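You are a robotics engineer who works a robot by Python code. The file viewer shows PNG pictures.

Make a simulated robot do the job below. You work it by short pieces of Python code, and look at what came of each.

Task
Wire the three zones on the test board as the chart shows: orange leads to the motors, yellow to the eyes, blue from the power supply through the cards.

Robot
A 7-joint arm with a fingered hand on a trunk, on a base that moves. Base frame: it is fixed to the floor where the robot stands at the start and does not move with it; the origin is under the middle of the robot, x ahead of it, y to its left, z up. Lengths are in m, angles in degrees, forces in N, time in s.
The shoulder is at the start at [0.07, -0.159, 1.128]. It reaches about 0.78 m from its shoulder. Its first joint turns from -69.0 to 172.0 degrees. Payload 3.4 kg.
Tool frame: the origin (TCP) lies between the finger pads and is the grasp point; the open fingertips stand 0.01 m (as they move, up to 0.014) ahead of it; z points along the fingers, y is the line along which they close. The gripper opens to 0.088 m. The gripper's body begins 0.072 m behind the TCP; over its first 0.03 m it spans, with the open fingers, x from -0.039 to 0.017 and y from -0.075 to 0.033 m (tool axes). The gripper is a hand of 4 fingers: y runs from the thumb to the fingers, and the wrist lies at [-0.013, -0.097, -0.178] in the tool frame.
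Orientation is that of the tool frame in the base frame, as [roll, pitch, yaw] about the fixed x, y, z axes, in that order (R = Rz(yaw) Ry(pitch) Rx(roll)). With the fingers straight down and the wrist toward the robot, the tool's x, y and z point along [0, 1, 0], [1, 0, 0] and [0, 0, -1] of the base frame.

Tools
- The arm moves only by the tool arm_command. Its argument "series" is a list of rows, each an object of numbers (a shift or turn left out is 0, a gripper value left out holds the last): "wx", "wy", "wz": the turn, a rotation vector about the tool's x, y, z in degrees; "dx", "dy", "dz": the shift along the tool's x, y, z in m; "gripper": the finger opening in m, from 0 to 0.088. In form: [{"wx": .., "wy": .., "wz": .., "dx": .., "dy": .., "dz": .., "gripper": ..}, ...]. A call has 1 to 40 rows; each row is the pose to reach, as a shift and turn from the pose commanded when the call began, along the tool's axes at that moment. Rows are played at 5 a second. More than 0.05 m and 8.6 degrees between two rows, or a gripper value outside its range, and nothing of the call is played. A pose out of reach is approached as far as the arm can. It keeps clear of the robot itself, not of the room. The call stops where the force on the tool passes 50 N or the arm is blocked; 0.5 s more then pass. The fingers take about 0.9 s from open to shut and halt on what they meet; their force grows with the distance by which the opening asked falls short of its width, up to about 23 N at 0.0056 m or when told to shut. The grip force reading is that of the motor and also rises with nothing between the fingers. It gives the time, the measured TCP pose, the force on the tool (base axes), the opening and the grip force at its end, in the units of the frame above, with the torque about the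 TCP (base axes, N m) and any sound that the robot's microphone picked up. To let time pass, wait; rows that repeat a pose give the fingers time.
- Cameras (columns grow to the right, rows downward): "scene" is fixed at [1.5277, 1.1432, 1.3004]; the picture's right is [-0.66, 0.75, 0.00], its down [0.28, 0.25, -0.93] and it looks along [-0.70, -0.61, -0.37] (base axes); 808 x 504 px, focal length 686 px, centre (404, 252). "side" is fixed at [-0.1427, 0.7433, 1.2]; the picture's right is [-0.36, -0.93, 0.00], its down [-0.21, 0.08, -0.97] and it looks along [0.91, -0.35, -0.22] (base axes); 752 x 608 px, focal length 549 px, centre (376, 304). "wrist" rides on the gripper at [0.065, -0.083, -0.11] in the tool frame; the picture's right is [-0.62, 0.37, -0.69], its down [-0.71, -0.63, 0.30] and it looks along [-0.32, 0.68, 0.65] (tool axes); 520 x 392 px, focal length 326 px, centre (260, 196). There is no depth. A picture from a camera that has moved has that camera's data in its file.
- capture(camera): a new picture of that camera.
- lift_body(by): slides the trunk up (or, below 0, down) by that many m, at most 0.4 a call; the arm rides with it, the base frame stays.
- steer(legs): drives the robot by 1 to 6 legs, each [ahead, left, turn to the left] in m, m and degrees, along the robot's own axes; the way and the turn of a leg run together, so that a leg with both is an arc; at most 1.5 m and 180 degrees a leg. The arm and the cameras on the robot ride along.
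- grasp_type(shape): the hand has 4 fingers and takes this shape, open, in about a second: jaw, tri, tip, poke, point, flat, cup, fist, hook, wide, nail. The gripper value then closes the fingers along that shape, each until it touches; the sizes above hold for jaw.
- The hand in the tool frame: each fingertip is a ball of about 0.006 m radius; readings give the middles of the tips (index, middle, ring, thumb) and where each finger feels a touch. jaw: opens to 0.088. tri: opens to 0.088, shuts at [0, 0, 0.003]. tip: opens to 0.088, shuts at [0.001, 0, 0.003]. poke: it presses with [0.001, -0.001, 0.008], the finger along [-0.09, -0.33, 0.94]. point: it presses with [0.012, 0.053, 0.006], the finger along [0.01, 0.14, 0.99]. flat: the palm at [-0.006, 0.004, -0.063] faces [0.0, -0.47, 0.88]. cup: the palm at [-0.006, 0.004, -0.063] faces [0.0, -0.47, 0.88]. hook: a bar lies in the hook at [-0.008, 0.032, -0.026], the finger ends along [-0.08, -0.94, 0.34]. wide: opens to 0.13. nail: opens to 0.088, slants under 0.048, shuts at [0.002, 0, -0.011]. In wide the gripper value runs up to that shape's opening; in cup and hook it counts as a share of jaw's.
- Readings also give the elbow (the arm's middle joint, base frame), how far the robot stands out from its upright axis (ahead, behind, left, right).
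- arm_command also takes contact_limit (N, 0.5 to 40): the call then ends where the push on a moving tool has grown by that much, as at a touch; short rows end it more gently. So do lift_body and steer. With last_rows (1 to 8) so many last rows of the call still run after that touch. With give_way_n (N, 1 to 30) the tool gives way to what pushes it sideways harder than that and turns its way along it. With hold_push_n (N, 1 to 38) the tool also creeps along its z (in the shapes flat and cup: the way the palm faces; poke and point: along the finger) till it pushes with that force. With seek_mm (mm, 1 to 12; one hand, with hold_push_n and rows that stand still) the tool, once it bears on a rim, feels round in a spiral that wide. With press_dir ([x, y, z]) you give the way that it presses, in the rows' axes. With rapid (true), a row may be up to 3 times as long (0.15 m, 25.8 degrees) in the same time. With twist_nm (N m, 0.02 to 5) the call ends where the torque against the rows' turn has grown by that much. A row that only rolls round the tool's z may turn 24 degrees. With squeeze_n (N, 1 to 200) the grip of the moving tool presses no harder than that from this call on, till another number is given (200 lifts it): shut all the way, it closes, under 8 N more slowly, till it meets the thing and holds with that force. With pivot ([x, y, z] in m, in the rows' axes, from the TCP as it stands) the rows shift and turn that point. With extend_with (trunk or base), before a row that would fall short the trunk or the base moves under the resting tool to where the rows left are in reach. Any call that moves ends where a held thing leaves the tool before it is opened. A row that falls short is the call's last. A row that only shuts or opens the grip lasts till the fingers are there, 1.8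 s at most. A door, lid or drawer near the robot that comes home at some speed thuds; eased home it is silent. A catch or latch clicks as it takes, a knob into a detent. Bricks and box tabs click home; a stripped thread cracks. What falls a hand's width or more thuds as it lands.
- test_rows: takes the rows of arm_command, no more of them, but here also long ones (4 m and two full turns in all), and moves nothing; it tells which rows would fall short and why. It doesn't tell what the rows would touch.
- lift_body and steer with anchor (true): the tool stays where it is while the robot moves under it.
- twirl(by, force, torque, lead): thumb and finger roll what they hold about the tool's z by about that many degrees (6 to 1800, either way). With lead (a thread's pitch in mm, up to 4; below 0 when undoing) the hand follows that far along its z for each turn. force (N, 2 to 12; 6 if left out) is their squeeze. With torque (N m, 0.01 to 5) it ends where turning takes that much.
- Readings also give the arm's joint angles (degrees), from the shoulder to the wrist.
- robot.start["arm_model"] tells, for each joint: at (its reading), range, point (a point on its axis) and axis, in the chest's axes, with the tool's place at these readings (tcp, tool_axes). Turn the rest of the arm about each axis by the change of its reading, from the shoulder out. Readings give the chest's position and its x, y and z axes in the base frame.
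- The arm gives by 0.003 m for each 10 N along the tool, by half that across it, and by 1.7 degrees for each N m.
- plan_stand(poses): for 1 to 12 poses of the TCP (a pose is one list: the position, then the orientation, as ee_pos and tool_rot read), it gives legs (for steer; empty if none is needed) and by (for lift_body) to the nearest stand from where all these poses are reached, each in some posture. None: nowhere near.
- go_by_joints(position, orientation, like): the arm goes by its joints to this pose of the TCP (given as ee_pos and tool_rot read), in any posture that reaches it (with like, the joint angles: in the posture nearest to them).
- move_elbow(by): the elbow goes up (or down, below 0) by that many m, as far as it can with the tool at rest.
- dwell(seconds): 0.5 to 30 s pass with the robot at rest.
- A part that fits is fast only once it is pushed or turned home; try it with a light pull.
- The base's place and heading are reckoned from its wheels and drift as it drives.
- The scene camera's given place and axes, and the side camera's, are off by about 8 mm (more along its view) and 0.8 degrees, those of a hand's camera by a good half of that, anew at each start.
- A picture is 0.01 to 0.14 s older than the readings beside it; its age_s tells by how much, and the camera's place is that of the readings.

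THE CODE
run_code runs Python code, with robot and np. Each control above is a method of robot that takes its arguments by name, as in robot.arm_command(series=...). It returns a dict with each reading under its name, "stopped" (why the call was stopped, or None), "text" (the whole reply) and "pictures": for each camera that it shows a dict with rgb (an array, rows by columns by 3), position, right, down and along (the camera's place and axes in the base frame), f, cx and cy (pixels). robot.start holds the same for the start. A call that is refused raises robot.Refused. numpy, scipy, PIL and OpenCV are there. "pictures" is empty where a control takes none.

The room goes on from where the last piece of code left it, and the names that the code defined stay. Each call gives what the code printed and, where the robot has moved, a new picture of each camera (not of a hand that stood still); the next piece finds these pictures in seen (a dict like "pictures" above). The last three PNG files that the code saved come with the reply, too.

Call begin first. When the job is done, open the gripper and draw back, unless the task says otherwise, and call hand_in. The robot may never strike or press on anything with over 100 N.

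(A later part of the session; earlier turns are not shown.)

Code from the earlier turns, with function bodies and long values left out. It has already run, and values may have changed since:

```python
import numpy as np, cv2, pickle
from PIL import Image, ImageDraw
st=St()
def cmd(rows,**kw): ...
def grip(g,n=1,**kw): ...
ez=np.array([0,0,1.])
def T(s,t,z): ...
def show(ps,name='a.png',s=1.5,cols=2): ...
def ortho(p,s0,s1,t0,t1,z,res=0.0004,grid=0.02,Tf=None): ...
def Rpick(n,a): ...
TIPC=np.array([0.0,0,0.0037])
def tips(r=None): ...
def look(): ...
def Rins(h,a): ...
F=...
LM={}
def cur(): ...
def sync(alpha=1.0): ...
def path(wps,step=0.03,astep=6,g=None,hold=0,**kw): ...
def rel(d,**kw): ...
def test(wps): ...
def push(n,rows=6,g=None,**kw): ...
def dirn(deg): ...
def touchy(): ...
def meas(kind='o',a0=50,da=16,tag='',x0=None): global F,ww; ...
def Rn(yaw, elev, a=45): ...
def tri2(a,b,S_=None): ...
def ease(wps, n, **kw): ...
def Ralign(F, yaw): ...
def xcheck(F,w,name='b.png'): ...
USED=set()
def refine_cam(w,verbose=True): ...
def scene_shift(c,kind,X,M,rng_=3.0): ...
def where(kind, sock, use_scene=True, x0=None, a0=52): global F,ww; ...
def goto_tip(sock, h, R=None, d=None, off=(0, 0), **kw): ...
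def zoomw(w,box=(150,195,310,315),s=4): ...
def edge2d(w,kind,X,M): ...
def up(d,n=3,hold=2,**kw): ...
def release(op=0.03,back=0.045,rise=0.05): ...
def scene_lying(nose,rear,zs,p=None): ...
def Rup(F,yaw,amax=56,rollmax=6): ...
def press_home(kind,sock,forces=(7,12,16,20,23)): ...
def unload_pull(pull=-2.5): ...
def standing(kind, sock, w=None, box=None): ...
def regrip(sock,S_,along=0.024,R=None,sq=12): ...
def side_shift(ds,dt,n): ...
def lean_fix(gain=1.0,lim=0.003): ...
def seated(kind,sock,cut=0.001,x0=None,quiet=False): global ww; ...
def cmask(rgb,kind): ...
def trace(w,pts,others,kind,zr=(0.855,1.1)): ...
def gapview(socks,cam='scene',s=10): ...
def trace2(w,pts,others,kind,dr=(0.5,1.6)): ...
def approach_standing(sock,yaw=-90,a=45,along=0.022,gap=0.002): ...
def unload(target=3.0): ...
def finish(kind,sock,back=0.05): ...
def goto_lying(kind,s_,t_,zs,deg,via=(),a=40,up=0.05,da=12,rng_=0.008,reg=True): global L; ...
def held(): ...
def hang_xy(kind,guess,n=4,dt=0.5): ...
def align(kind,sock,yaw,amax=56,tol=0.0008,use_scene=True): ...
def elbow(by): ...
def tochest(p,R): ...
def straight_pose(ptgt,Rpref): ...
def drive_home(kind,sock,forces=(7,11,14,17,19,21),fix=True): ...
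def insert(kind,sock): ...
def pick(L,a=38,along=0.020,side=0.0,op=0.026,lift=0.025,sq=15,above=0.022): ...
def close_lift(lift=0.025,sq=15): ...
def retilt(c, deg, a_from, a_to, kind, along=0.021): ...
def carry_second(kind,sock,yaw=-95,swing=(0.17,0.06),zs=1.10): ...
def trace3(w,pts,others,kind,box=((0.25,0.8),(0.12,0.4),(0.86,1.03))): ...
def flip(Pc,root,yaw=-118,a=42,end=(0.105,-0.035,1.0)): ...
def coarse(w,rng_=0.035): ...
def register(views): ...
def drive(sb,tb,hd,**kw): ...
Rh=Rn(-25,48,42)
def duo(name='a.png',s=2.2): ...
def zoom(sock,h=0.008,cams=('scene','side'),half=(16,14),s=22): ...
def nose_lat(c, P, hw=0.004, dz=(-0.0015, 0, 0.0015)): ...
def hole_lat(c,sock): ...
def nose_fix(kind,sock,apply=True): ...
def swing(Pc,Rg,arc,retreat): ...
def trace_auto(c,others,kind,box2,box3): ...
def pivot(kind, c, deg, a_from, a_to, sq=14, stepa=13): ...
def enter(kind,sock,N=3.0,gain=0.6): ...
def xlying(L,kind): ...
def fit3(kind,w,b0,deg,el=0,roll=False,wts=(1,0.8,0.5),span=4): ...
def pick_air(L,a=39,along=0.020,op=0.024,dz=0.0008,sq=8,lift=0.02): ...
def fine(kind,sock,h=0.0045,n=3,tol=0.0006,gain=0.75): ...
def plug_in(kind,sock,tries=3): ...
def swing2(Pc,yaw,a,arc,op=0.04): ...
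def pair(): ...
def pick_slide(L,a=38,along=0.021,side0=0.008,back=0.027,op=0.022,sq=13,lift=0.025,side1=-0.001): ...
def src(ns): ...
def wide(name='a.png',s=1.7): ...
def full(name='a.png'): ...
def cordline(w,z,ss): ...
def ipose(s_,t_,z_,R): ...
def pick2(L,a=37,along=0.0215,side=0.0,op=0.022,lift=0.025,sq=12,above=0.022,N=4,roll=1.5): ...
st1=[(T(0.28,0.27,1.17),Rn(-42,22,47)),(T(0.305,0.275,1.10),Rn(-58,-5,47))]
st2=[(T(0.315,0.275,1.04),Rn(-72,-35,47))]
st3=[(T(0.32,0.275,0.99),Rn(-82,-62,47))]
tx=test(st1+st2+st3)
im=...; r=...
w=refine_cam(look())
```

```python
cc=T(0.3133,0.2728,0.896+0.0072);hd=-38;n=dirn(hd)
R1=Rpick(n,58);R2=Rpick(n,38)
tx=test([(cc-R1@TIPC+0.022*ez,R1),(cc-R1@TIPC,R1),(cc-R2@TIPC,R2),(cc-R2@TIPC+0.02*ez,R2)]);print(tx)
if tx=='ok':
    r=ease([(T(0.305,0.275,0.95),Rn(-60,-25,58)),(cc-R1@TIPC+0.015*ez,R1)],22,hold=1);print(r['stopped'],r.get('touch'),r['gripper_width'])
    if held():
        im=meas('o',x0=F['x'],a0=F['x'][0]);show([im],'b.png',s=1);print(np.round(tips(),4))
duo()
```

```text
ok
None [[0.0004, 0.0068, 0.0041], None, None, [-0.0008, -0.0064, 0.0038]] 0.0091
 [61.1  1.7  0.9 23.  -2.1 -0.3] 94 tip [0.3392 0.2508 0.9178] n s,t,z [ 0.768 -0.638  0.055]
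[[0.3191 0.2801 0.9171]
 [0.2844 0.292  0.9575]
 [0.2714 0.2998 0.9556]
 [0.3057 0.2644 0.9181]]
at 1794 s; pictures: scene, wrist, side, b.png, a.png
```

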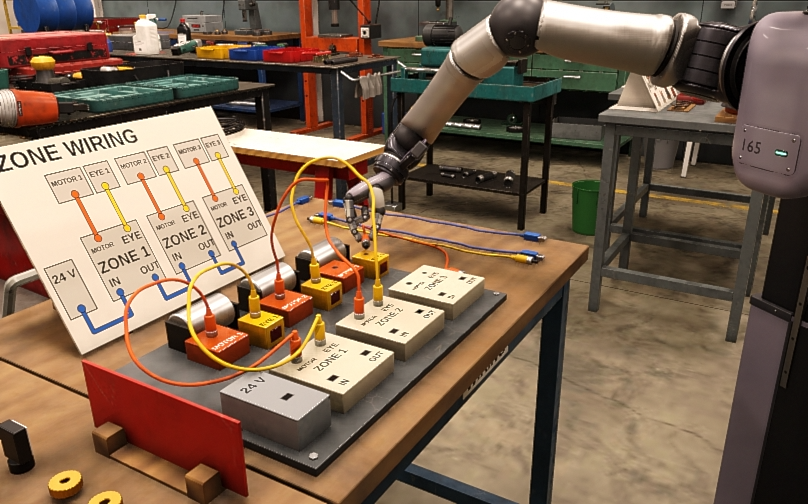

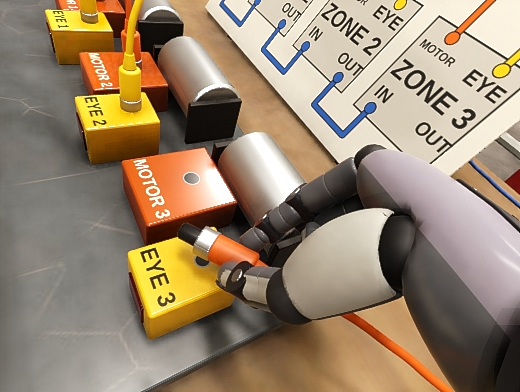

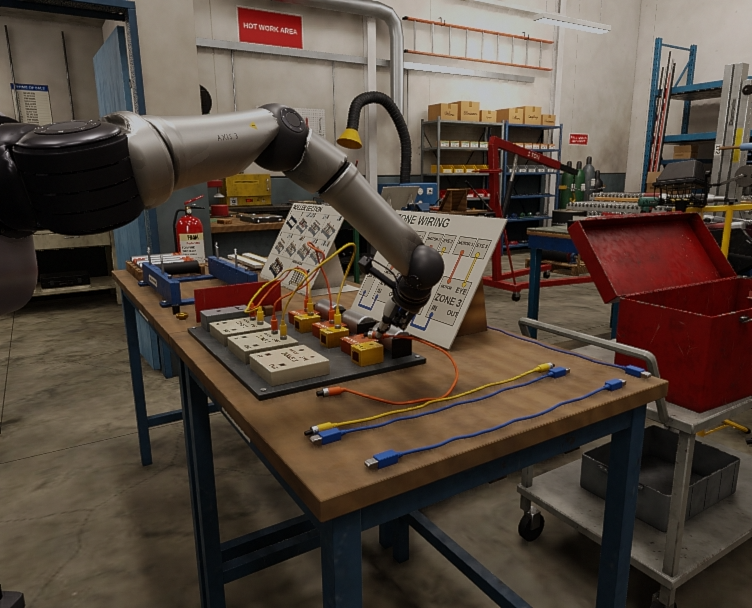

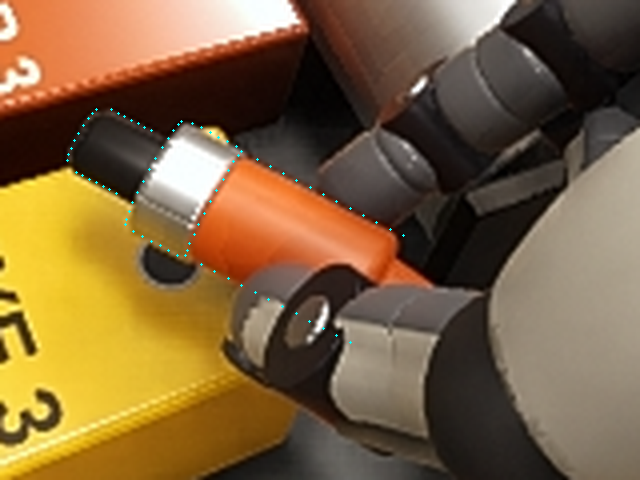

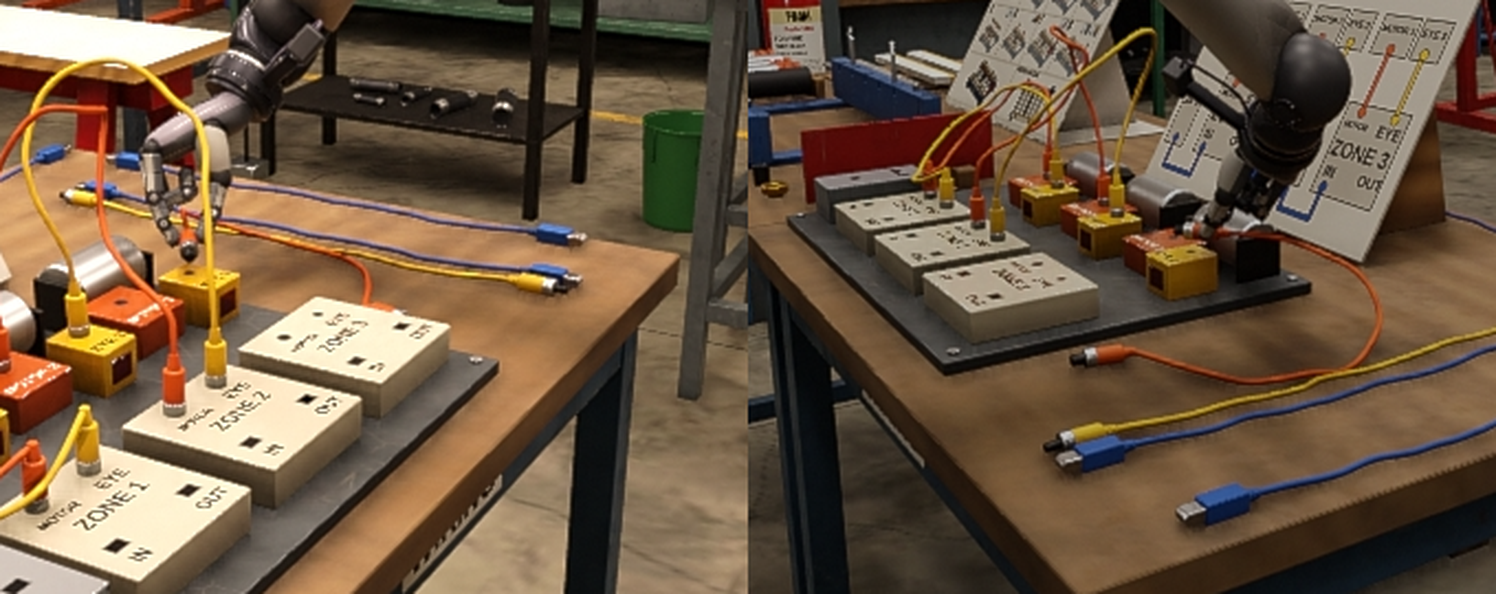

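```python
def pivot2(kind,cc,hd,a_from,a_to,sink=0.002,sq=12,stepa=11):
    n=dirn(hd);R=Rpick(n,a_from)
    r=path([(cc-R@TIPC+0.004*ez,R)],step=0.005,hold=1)
    r=push(1.5,8);print('laid',np.round(tips()[[0,3]],4),r['mean force'])
    r=cmd([{'gripper':0.0}]*3,squeeze_n=2.5);sync();p,R=cur();c0=p+R@TIPC
    A=np.linspace(a_from,a_to,int(np.ceil(abs(a_from-a_to)/stepa))+1)[1:]
    for i,aa in enumerate(A):
        R2=Rpick(n,aa);r=path([(c0-sink*(i+1)/len(A)*ez-R2@TIPC,R2)],astep=4,hold=2,contact_limit=7);print(round(aa),r['stopped'],r.get('mean force'),r['gripper_width'],r.get('touch'),np.round(tips()[[0,3],2],4))
        if r['stopped'] or not held(): return False
        meas(kind,a0=aa+4,da=16)
    return True
ok=pivot2('o',cc,hd,60,38);print(ok)
im=meas('o',a0=F['x'][0],x0=F['x']);show([im],'b.png',s=1)
```

```text
laid [[0.3191 0.2805 0.9065]
 [0.3069 0.2644 0.9081]] [0.07, -0.04, 0.0]
49 None [-0.16, -0.63, 3.33] 0.0106 [[-0.0001, 0.0074, 0.0043], None, None, [0.0004, -0.0075, 0.0039]] [0.9042 0.9069]
 [52.  -0.8  0.  23.  -2.  -0.3] 95 tip [0.3393 0.2516 0.9049] n s,t,z [ 0.795 -0.604  0.051]
38 None [0.5, -1.02, 3.02] 0.0106 [[-0.0002, 0.0075, 0.0038], None, None, [0.0004, -0.0069, 0.0028]] [0.9043 0.9061]
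 [43.8 -0.4  0.8 23.3 -1.8 -0.2] 93 tip [0.3396 0.2517 0.9066] n s,t,z [ 0.786 -0.61   0.1  ]
True
 [43.7 -0.5  0.7 23.3 -1.9 -0.2] 92 tip [0.3396 0.2517 0.9066] n s,t,z [ 0.787 -0.61   0.098]
at 1800 s; pictures: scene, wrist, side, b.png
```

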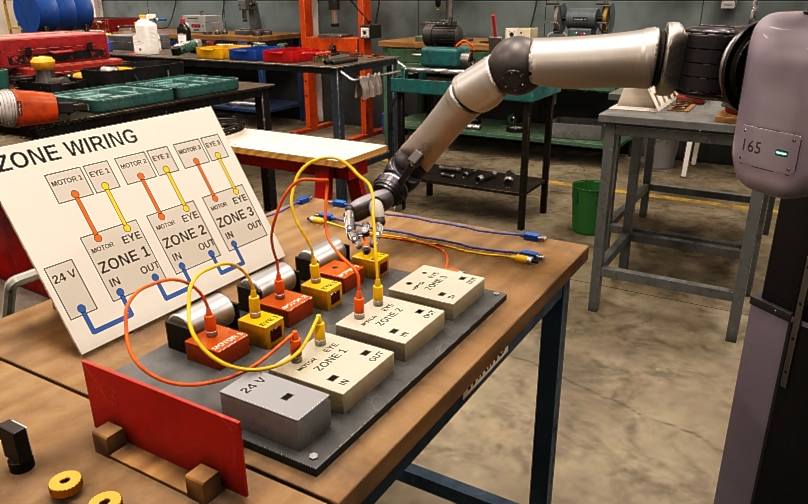

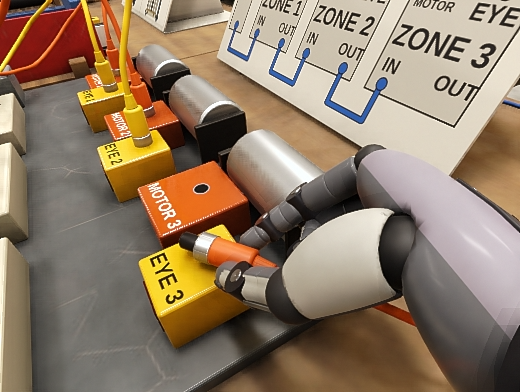

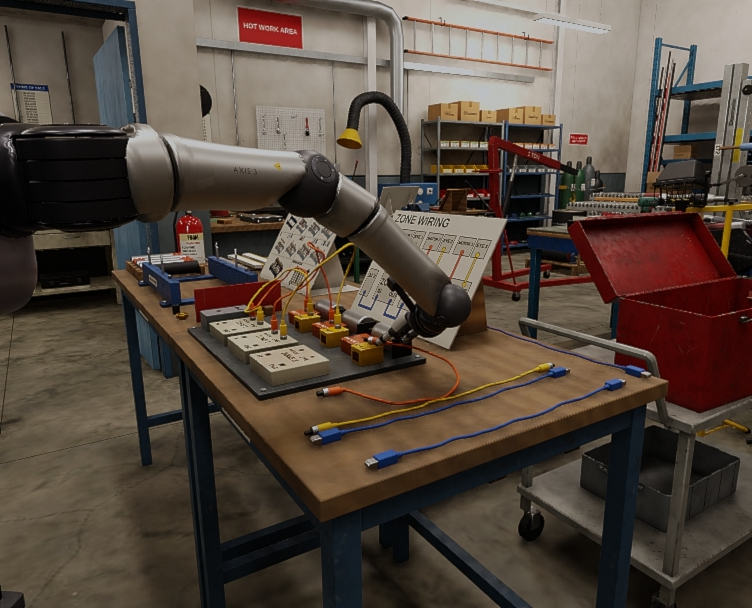

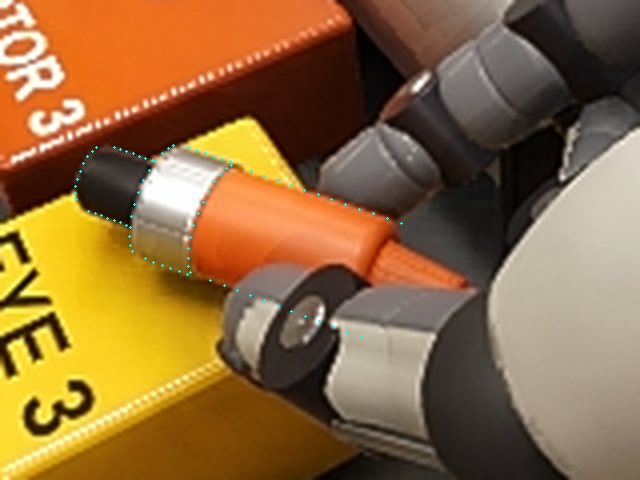

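```python
r=cmd([{'gripper':0.0}]*4,squeeze_n=1.0);print(r.get('mean force'),r['gripper_width'],r['gripper_force'],r.get('touch'),np.round(tips()[[0,3],2],4))
for k in range(2):
    r=rel([0,0,-0.0013],step=0.002,hold=3,contact_limit=5);print(r['stopped'],r.get('mean force'),r['gripper_width'],r.get('touch'),np.round(tips()[[0,3],2],4))
    im=meas('o',a0=F['x'][0],x0=F['x'])
show([im],'b.png',s=1)
```

```text
[-0.25, -0.56, 2.72] 0.0077 0.8 [[0.0001, 0.0071, 0.0045], None, None, [0.0, -0.0072, 0.0036]] [0.9037 0.9052]
None [-0.23, 0.05, 3.39] 0.0084 [[0.0009, 0.0074, 0.0041], None, None, [0.0008, -0.0065, 0.0032]] [0.9012 0.9022]
 [42.   2.9  0.2 23.9 -1.1  0.5] 95 tip [0.3392 0.2508 0.9045] n s,t,z [ 0.751 -0.657  0.069]
None [0.64, -0.51, 3.07] 0.0085 [[0.0, 0.0068, 0.0038], None, None, [0.0007, -0.0075, 0.003]] [0.9012 0.9022]
 [42.6  3.7  0.  23.7  0.   0.5] 95 tip [0.3382 0.251  0.9045] n s,t,z [ 0.742 -0.666  0.079]
at 1803 s; pictures: scene, wrist, side, b.png
```

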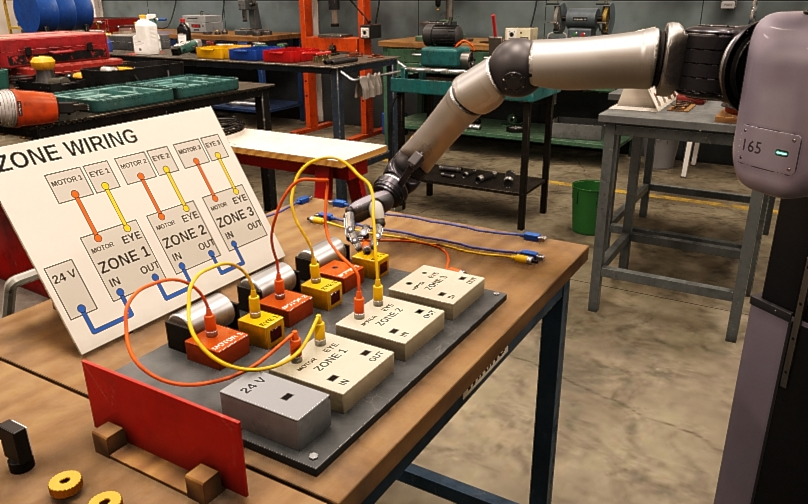

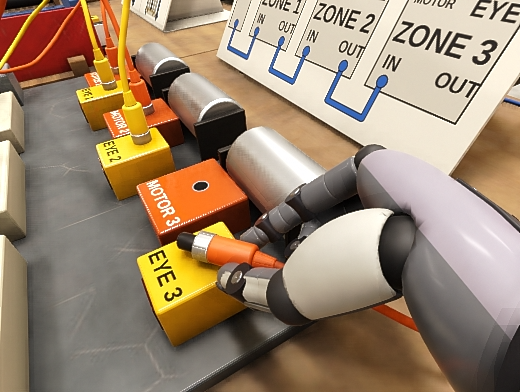

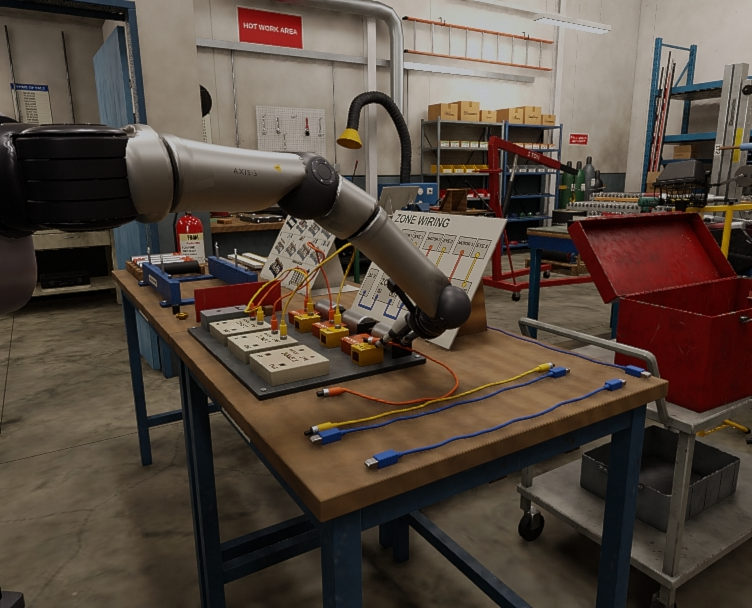

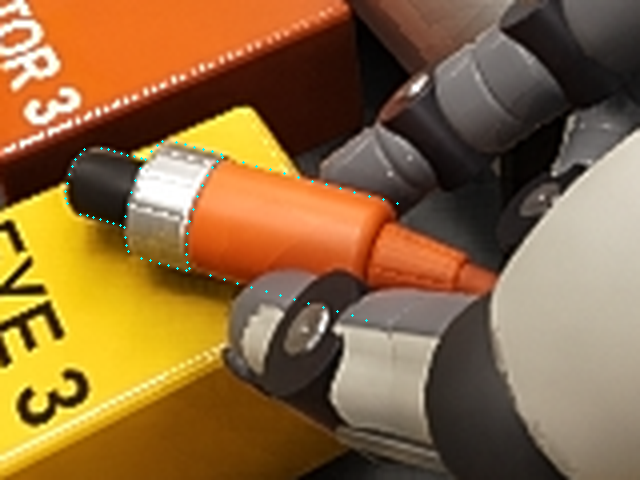

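```python
r=cmd([{'gripper':0.0}]*3,squeeze_n=7);r=rel([0,0,0.018],step=0.005);r=cmd([{'gripper':0.0}]*3,squeeze_n=13);print(r['gripper_width'],r['gripper_force'],r.get('touch'))
meas('o',a0=F['x'][0],x0=F['x'])
st1=[(T(0.315,0.275,0.955),Rn(-58,-28,43)),(T(0.325,0.275,0.97),Rn(-75,-55,43))];st2=[(T(0.34,0.277,0.97),Rn(-88,-85,43))]
tx=test(st1+st2);print(tx)
if tx=='ok':
    for wp,n in((st1,20),(st2,12)):
        r=ease(wp,n,hold=1);print(r['stopped'],r.get('touch'),r['gripper_width'],r['gripper_force'],[int(a) for a in r['joint angles']])
        if not held(): break
        im=meas('o',x0=F['x'],a0=F['x'][0])
        if F['x'][4]<-2.9 or abs(F['x'][1])>10: break
    show([im],'b.png',s=1)
duo()
```

```text
0.0059 6.0 [[0.0012, 0.0071, 0.0038], None, None, [0.0002, -0.0072, 0.0028]]
 [43.4  5.5 -0.1 23.8 -0.4  0.5] 99 tip [0.3371 0.2513 0.9203] n s,t,z [ 0.72  -0.688  0.092]
ok
None [[0.0004, 0.0073, 0.0038], None, None, [0.0013, -0.0076, 0.0031]] 0.0059 5.2 [115, 7, -49, 84, -80, 56, 58]
 [49.1  5.  -0.8 24.1 -1.4  0.8] 92 tip [0.3287 0.2525 0.9394] n s,t,z [ 0.081 -0.656 -0.75 ]
None [[0.0009, 0.0068, 0.0042], None, None, [0.0016, -0.0068, 0.0034]] 0.0059 5.6 [115, -1, -45, 100, -47, 53, 7]
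 [47.5  4.9 -0.7 24.1 -1.   1. ] 125 tip [0.3385 0.2728 0.9317] n s,t,z [-0.084 -0.169 -0.982]
at 1813 s; pictures: scene, wrist, side, b.png, a.png
```

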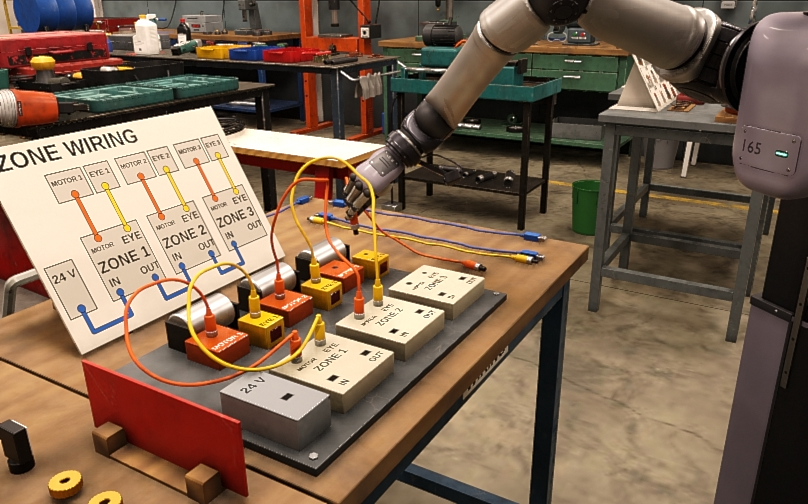

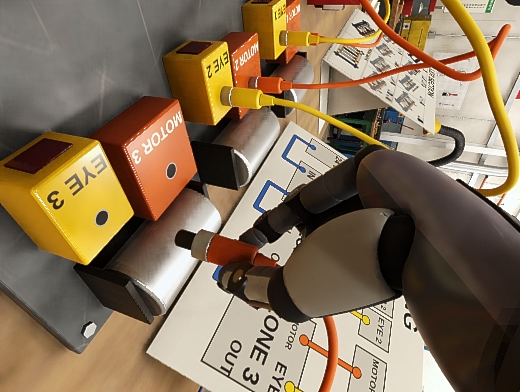

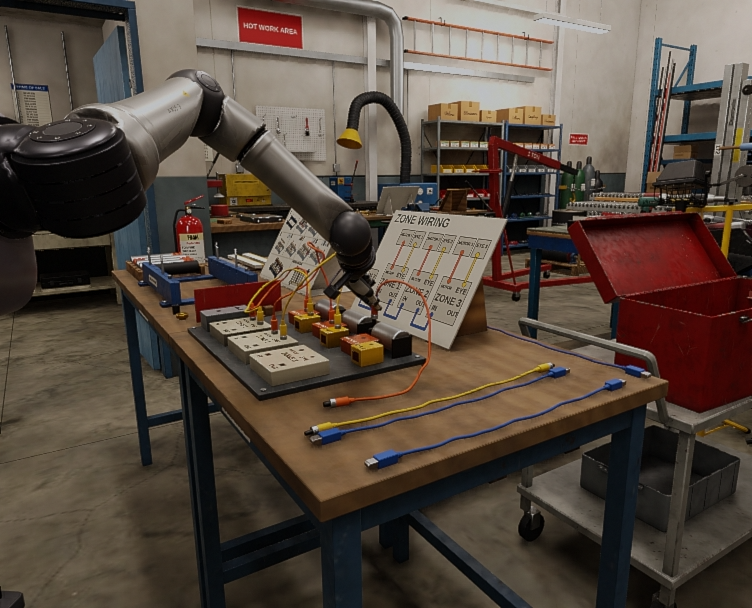

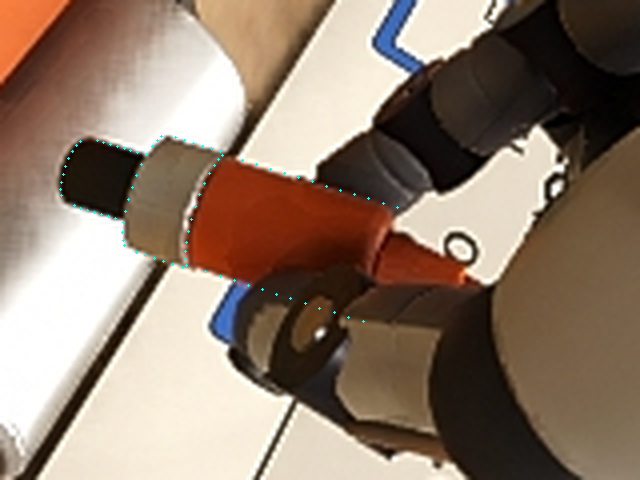

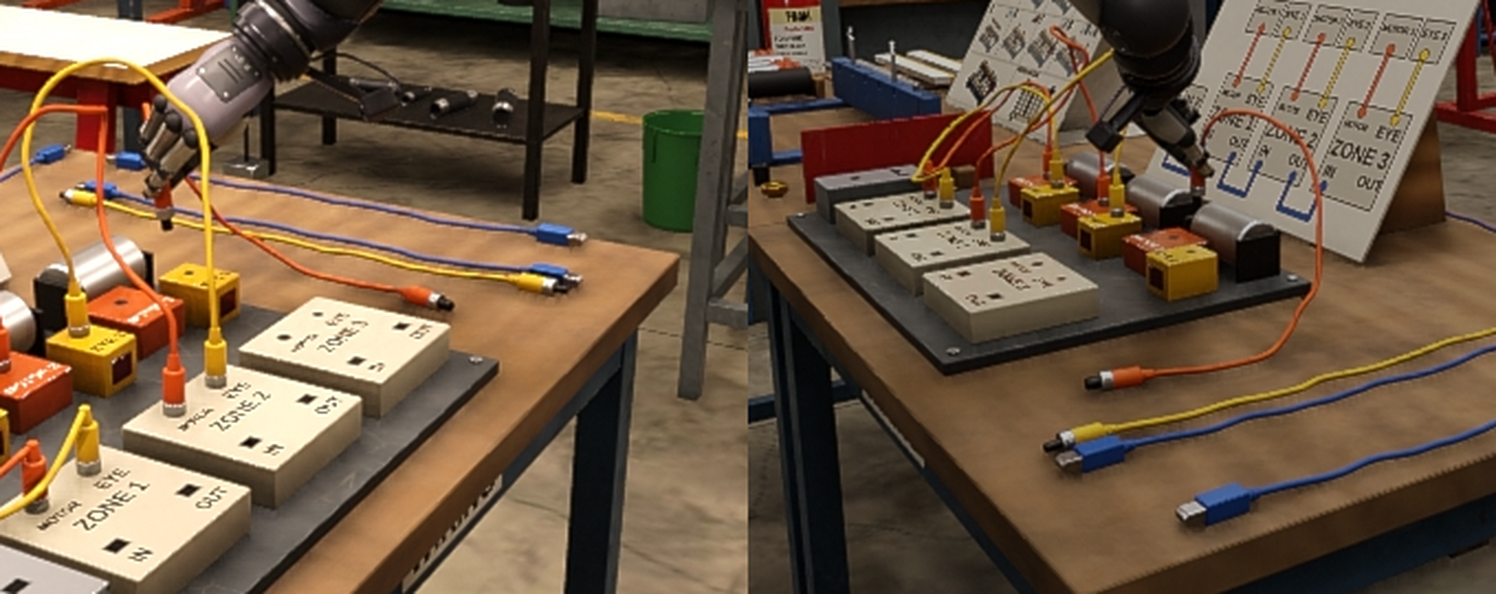

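```python
elbow(0.2);sync()
Ri=Rup(F,-90);S=T(*LM['M3'])
wps=[(S+0.025*ez-Ri@F['tip'],Ri)];tx=test(wps+[(S-0.012*ez-Ri@F['tip'],Ri)]);print(tx)
if tx=='ok':
    r=ease(wps,12,hold=2);print(r['stopped'],r.get('mean force'),held(),[int(a) for a in r['joint angles']])
    where('o','M3',x0=F['x'],a0=F['x'][0]);Image.fromarray(st.im).save('b.png')
duo()
```

```text
elbow [0.6437, 0.6535, 1.3546] [130, 17, -28, 100, -52, 35, -13] 
ok
None [0.12, 0.27, -0.2] True [120, 11, -24, 97, -31, 45, -27]
 reg ['bM3', 'bM2', 'bE2', 'bE1', 'M3', 'E3'] shift [ 0.1 -0.8  0.8] rms 0.22
 scene shift [-1.  0.] q 1.25
 fit [48.3  4.9 -0.9 24.  -1.5  0.7] 117 | tip-socket mm [ 0.1 -2.3 26.9] -> [ 0.6 -1.5 26.6] | lean s,t [ 0.1 -1.2] | cam z 0.975
at 1817 s; pictures: scene, wrist, side, b.png, a.png
```

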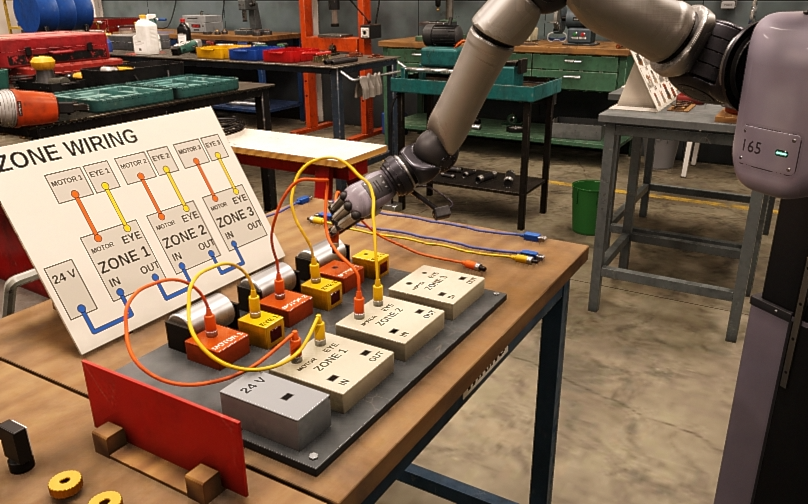

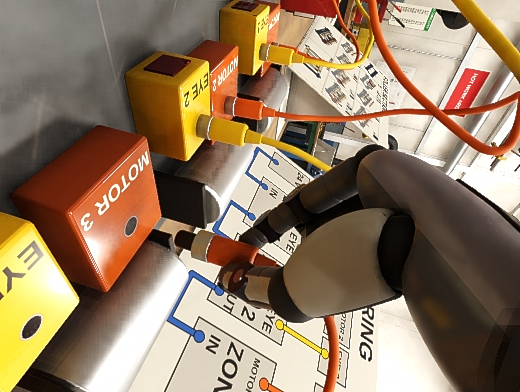

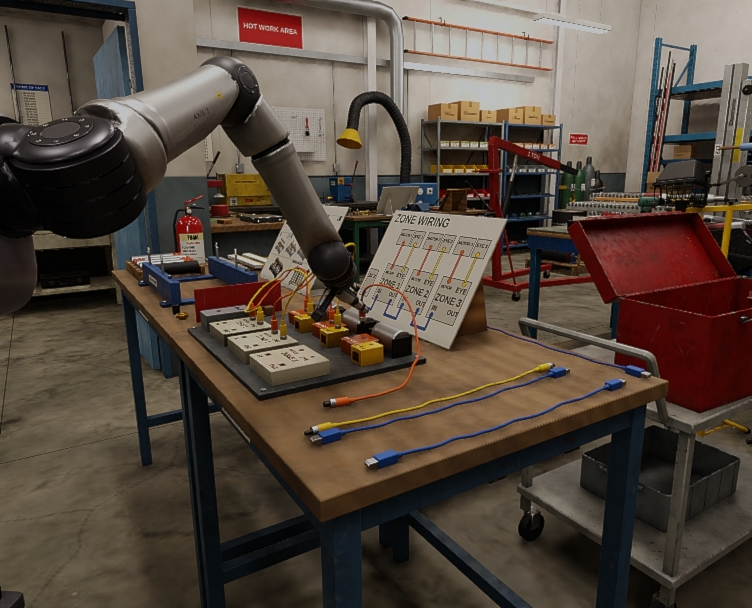

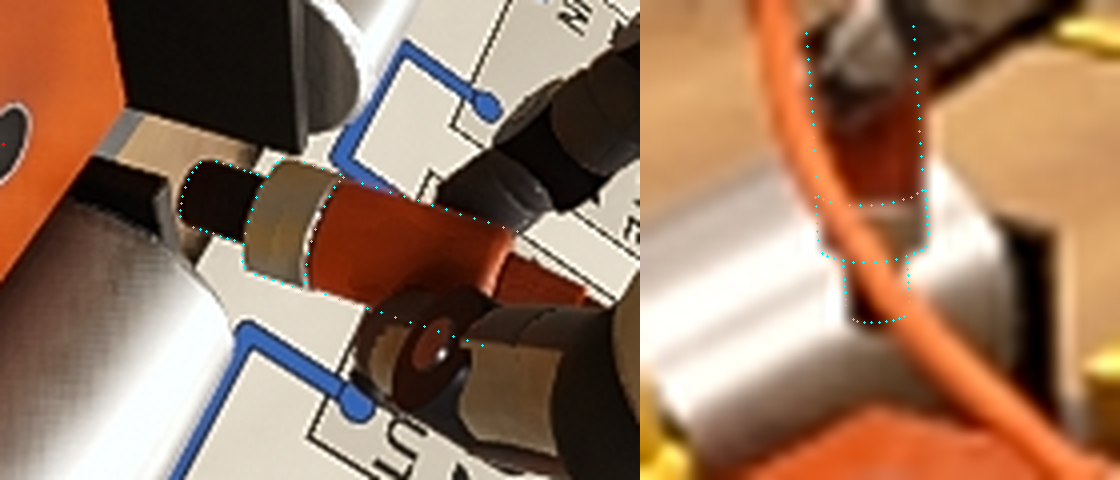

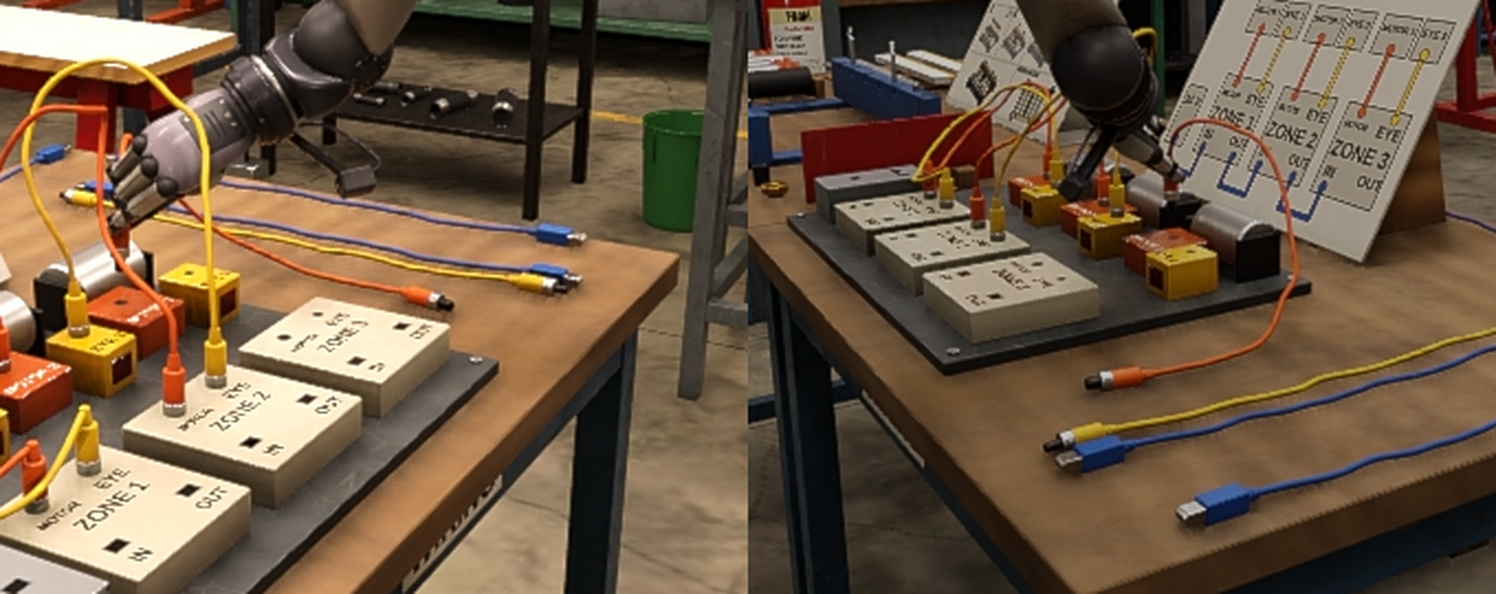

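```python
ok=plug_in('o','M3');print(ok,USED)
duo('b.png')
```

```text
reg ['bM3', 'bM2', 'bE2', 'M3', 'E3'] shift [-0.8 -1.9  0.7] rms 0.31
 scene shift [-1.6  0.4] q 1.02
 fit [49.5  5.8 -0.8 24.1 -1.5  0.8] 106 | tip-socket mm [-0.5 -1.   8.6] -> [0.3 0.2 8.1] | lean s,t [-0.6 -2.4] | cam z 0.957
   nose [0.4 0.3]  scene -0.5 (w 8.0 q 42) side -9.2 (w 6.6 q 7 BAD) wrist -0.2
 reg ['bM3', 'bM2', 'bE2', 'M3', 'E3'] shift [-0.5 -1.2  0.8] rms 0.29
 scene shift [-1.6 -0.2] q 1.01
 fit [49.8  5.7 -1.  24.3 -1.8  0.9] 102 | tip-socket mm [-0.  -1.1  4.6] -> [0.7 0.1 4.2] | lean s,t [-0.5 -2.6] | cam z 0.953
   nose [ 0.6 -0.1]  scene -0.2 (w 7.4 q 104) side -0.6 (w 6.1 q 5 BAD) wrist -0.5
entry [-0.26, 0.05, 1.56]  sank 3.7
   fit [45.6  5.1 -1.  23.  -1.8  1.4] 73 | gap 8.2 off [-0.1 -0.1] | lean [-0.   1.6]
on the rim
 reg ['bM3', 'bE3', 'bM2', 'bE2', 'E3'] shift [ 0.1 -1.3  0.4] rms 0.79
 scene shift [-1.4  0.4] q 1.05
 fit [48.7  2.7  0.  23.2  0.   0.5] 96 | tip-socket mm [ 1.7 -2.8  2.4] -> [ 2.4 -1.7  2. ] | lean s,t [ 2.5 -1.6] | cam z 0.95
   nose [ 2.5 -1.9]  scene -0.0 (w 8.1 q 137) side -3.0 (w 7.7 q 22) wrist -2.9
 reg ['bM3', 'bM2', 'bE2', 'bE1', 'M3', 'E3'] shift [-0.2 -1.6  0.7] rms 0.28
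 scene shift [-1.8  0.2] q 0.99
 fit [50.1  3.1 -0.3 23.6 -0.8  0.7] 104 | tip-socket mm [-2.  -1.3  5. ] -> [-1.1  0.1  4.5] | lean s,t [ 2.1 -2.8] | cam z 0.952
   nose [-0.8  0.5]  scene 0.1 (w 7.8 q 103) side 0.6 (w 7.3 q 8 BAD) wrist 0.9
 reg ['bM3', 'bM2', 'bE2', 'E3'] shift [-0.1 -2.   0.6] rms 0.32
 scene shift [-2.   0.2] q 0.97
 fit [50.1  4.3 -0.3 23.4 -1.1  0.8] 101 | tip-socket mm [-2.  -1.1  4.1] -> [-1.   0.4  3.6] | lean s,t [ 0.9 -2.9] | cam z 0.951
   nose [-1.   0.4]  scene 0.3 (w 7.9 q 123) side 0.5 (w 7.3 q 16 BAD) wrist 1.1
entry [0.17, 0.07, 1.75]  sank 5.6
   fit [48.   3.7 -0.4 22.7 -1.   1.4] 74 | gap 8.1 off [ 0.1 -0. ] | lean [ 1.5 -0.7]
on the rim
 reg ['bM3', 'bE3', 'bM2', 'bE2', 'E3'] shift [ 0.1 -0.6  0.5] rms 0.78
 scene shift [-4.8  0.6] q 0.95
 fit [58.1  7.2 -0.5 23.7 -0.6  0.7] 93 | tip-socket mm [-3.  -6.6  2. ] -> [-0.7 -3.1  0.7] | lean s,t [ -2.1 -10.8] | cam z 0.949
   nose [-0.2 -2.5]  scene 2.1 (w 7.5 q 150) side -2.1 (w 7.7 q 79) wrist -1.2
 reg ['bM3', 'bM2', 'bE2', 'M3', 'E3'] shift [-0.3 -2.6  0.2] rms 0.36
 scene shift [-2.   0.6] q 1.13
 fit [51.1  2.2 -0.2 23.  -0.5  0.3] 103 | tip-socket mm [-0.8  0.4  6.3] -> [0.2 1.9 5.7] | lean s,t [ 3.  -3.9] | cam z 0.953
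   nose [0.3 2.1]  scene -1.8 (w 7.6 q 64) side -5.0 (w 0.3 q -4 BAD) wrist 1.0
 reg ['bM3', 'bM2', 'bE2', 'bE1', 'M3', 'E3'] shift [-0.6 -1.8 -0.3] rms 0.28
 scene shift [-2.6  0.6] q 1.09
 fit [52.2  3.2 -0.6 23.1 -0.8  0.5] 100 | tip-socket mm [-0.4 -1.4  5.1] -> [0.9 0.6 4.4] | lean s,t [ 2. -5.] | cam z 0.952
   nose [0.7 0.3]  scene -0.7 (w 8.0 q 90) side -0.2 (w 6.2 q 2 BAD) wrist -0.4
entry [0.15, -0.02, 1.18]  sank 5.2
   fit [51.4  4.  -0.9 22.6 -2.   1.9] 72 | gap 7.7 off [ 0.  -0.2] | lean [ 1.2 -4.2]
6 N shift [ 0.5 -1.9] F [ 0.2 -0.   3.9]  
   fit [48.6  5.5 -1.4 21.9 -2.3  2.1] 68 | gap 5.7 off [ 0.1 -0.2] | lean [-0.3 -1.1]
9 N shift [-0.1 -0.5] F [-0.4  0.2  7.8]  
   fit [45.9  6.2 -0.8 21.4 -1.4  2.2] 60 | gap 4.9 off [-0.2  0.1] | lean [-0.9  1.7]
12 N shift [-0.3  0.7] F [-0.3  0.2 10.7]  
   fit [47.2  5.2 -0.4 20.9 -1.6  2. ] 60 | gap 3.7 off [ 0.2 -0.1] | lean [0.1 0.4]
14.5 N shift [0.  0.2] F [-0.   1.  11.6] snap 
   fit [48.5  4.9 -0.1 20.5 -1.7  2.1] 56 | gap -0.2 off [ 0.  -0.2] | lean [ 0.8 -0.7]
 standing M3 lean [5.  2.8] gap mm 1.0 [-0.3 -0.4] 58
True {'M2', 'cE2', 'M3', 'cM1', 'E1', 'cM2', 'E2', 'M1', 'cE1'}
at 1857 s; pictures: scene, wrist, side, a.png, b.png
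```

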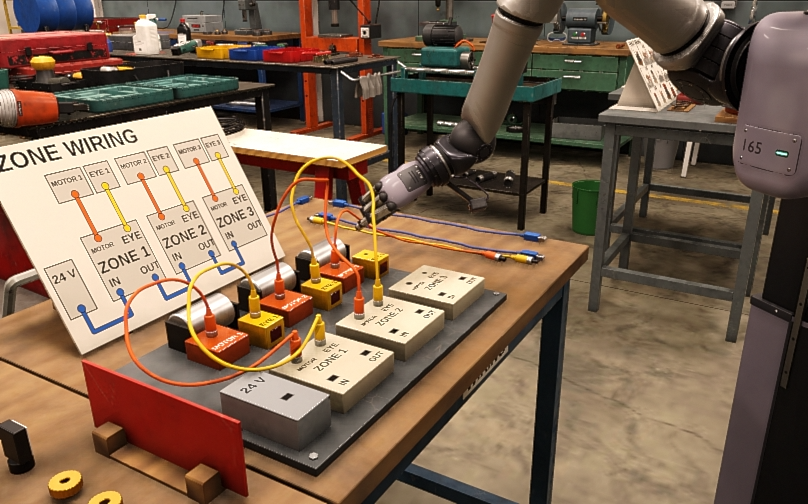

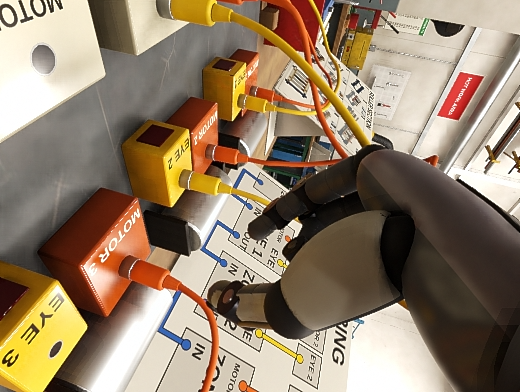

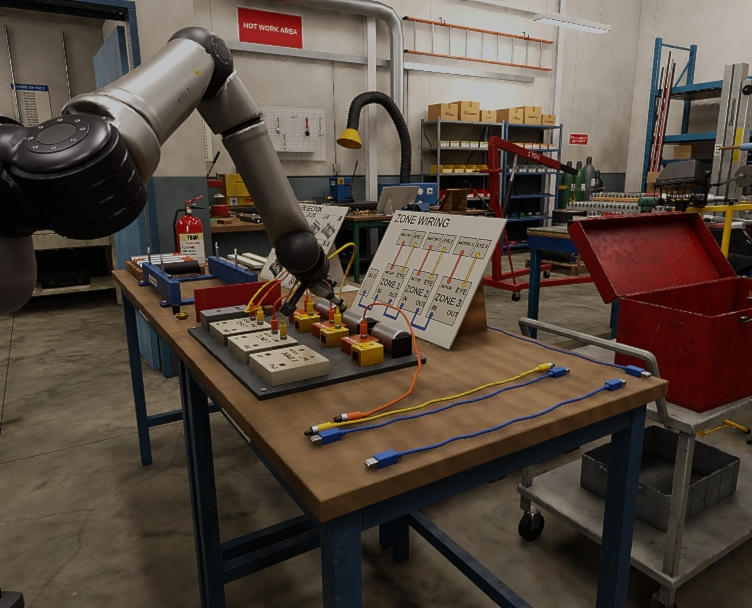

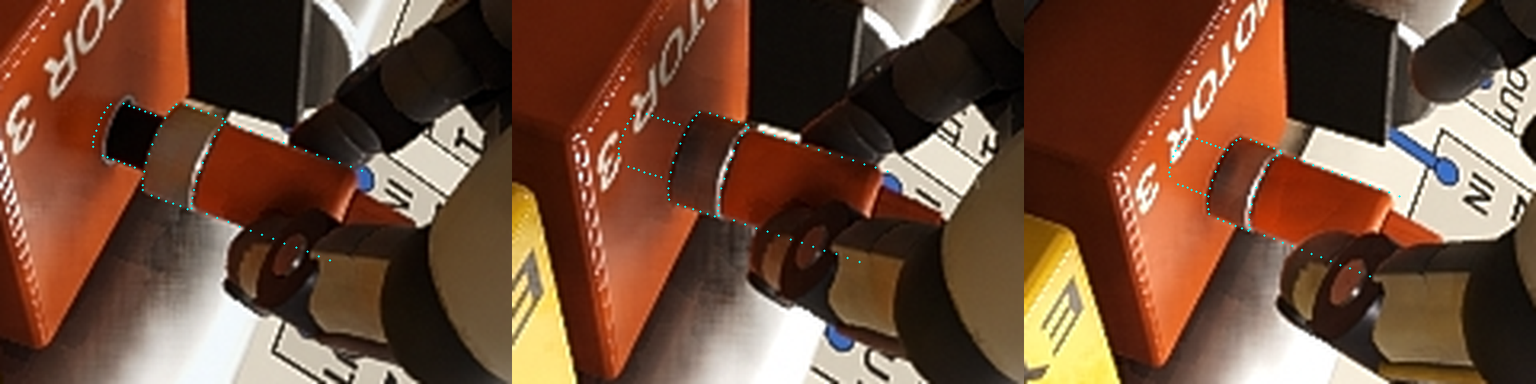

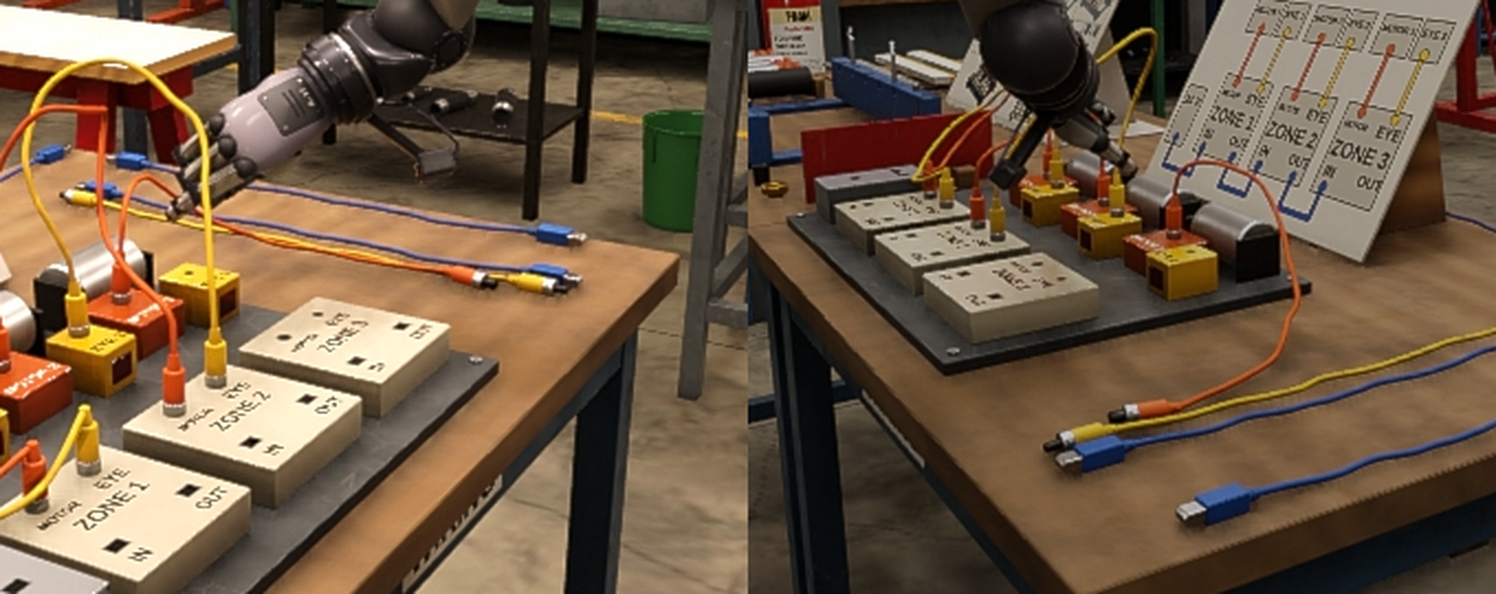

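```python
grip(0.02)
x,e=tri2((506,256),(336,418));x2,e=tri2((485,252),(361,415));print(np.round(x,3),np.round(x2,3))
via=[(T(0.33,0.18,0.975),Rins(dirn(-90),45)),(T(0.27,0.18,0.99),Rn(-88,-60)),(T(0.21,0.17,0.98),Rn(-90,-30))]
L=goto_lying('o',0.148,0.118,0.85,-95,via=via,a=40,rng_=0.014,da=20)
print([int(a) for a in st.r['joint angles']])
if L:
    xlying(L,'o');Image.fromarray(ortho(look(),0.08,0.24,0.03,0.22,0.855,res=0.0003,grid=0.01)).save('b.png')
```

```text
[0.14  0.087 0.861] [0.137 0.129 0.859]
 reg ['tE3', 'bE3', 'cE3', 'OUT3', 'E3'] shift [ 0.3 -0.8 -0.4] rms 0.29
lying [140.5 112.3 -78.8   1.3   0.   -0. ] score 90
[90, 48, -23, 44, -128, 106, 81]
at 1863 s; pictures: scene, wrist, side, a.png, b.png
```

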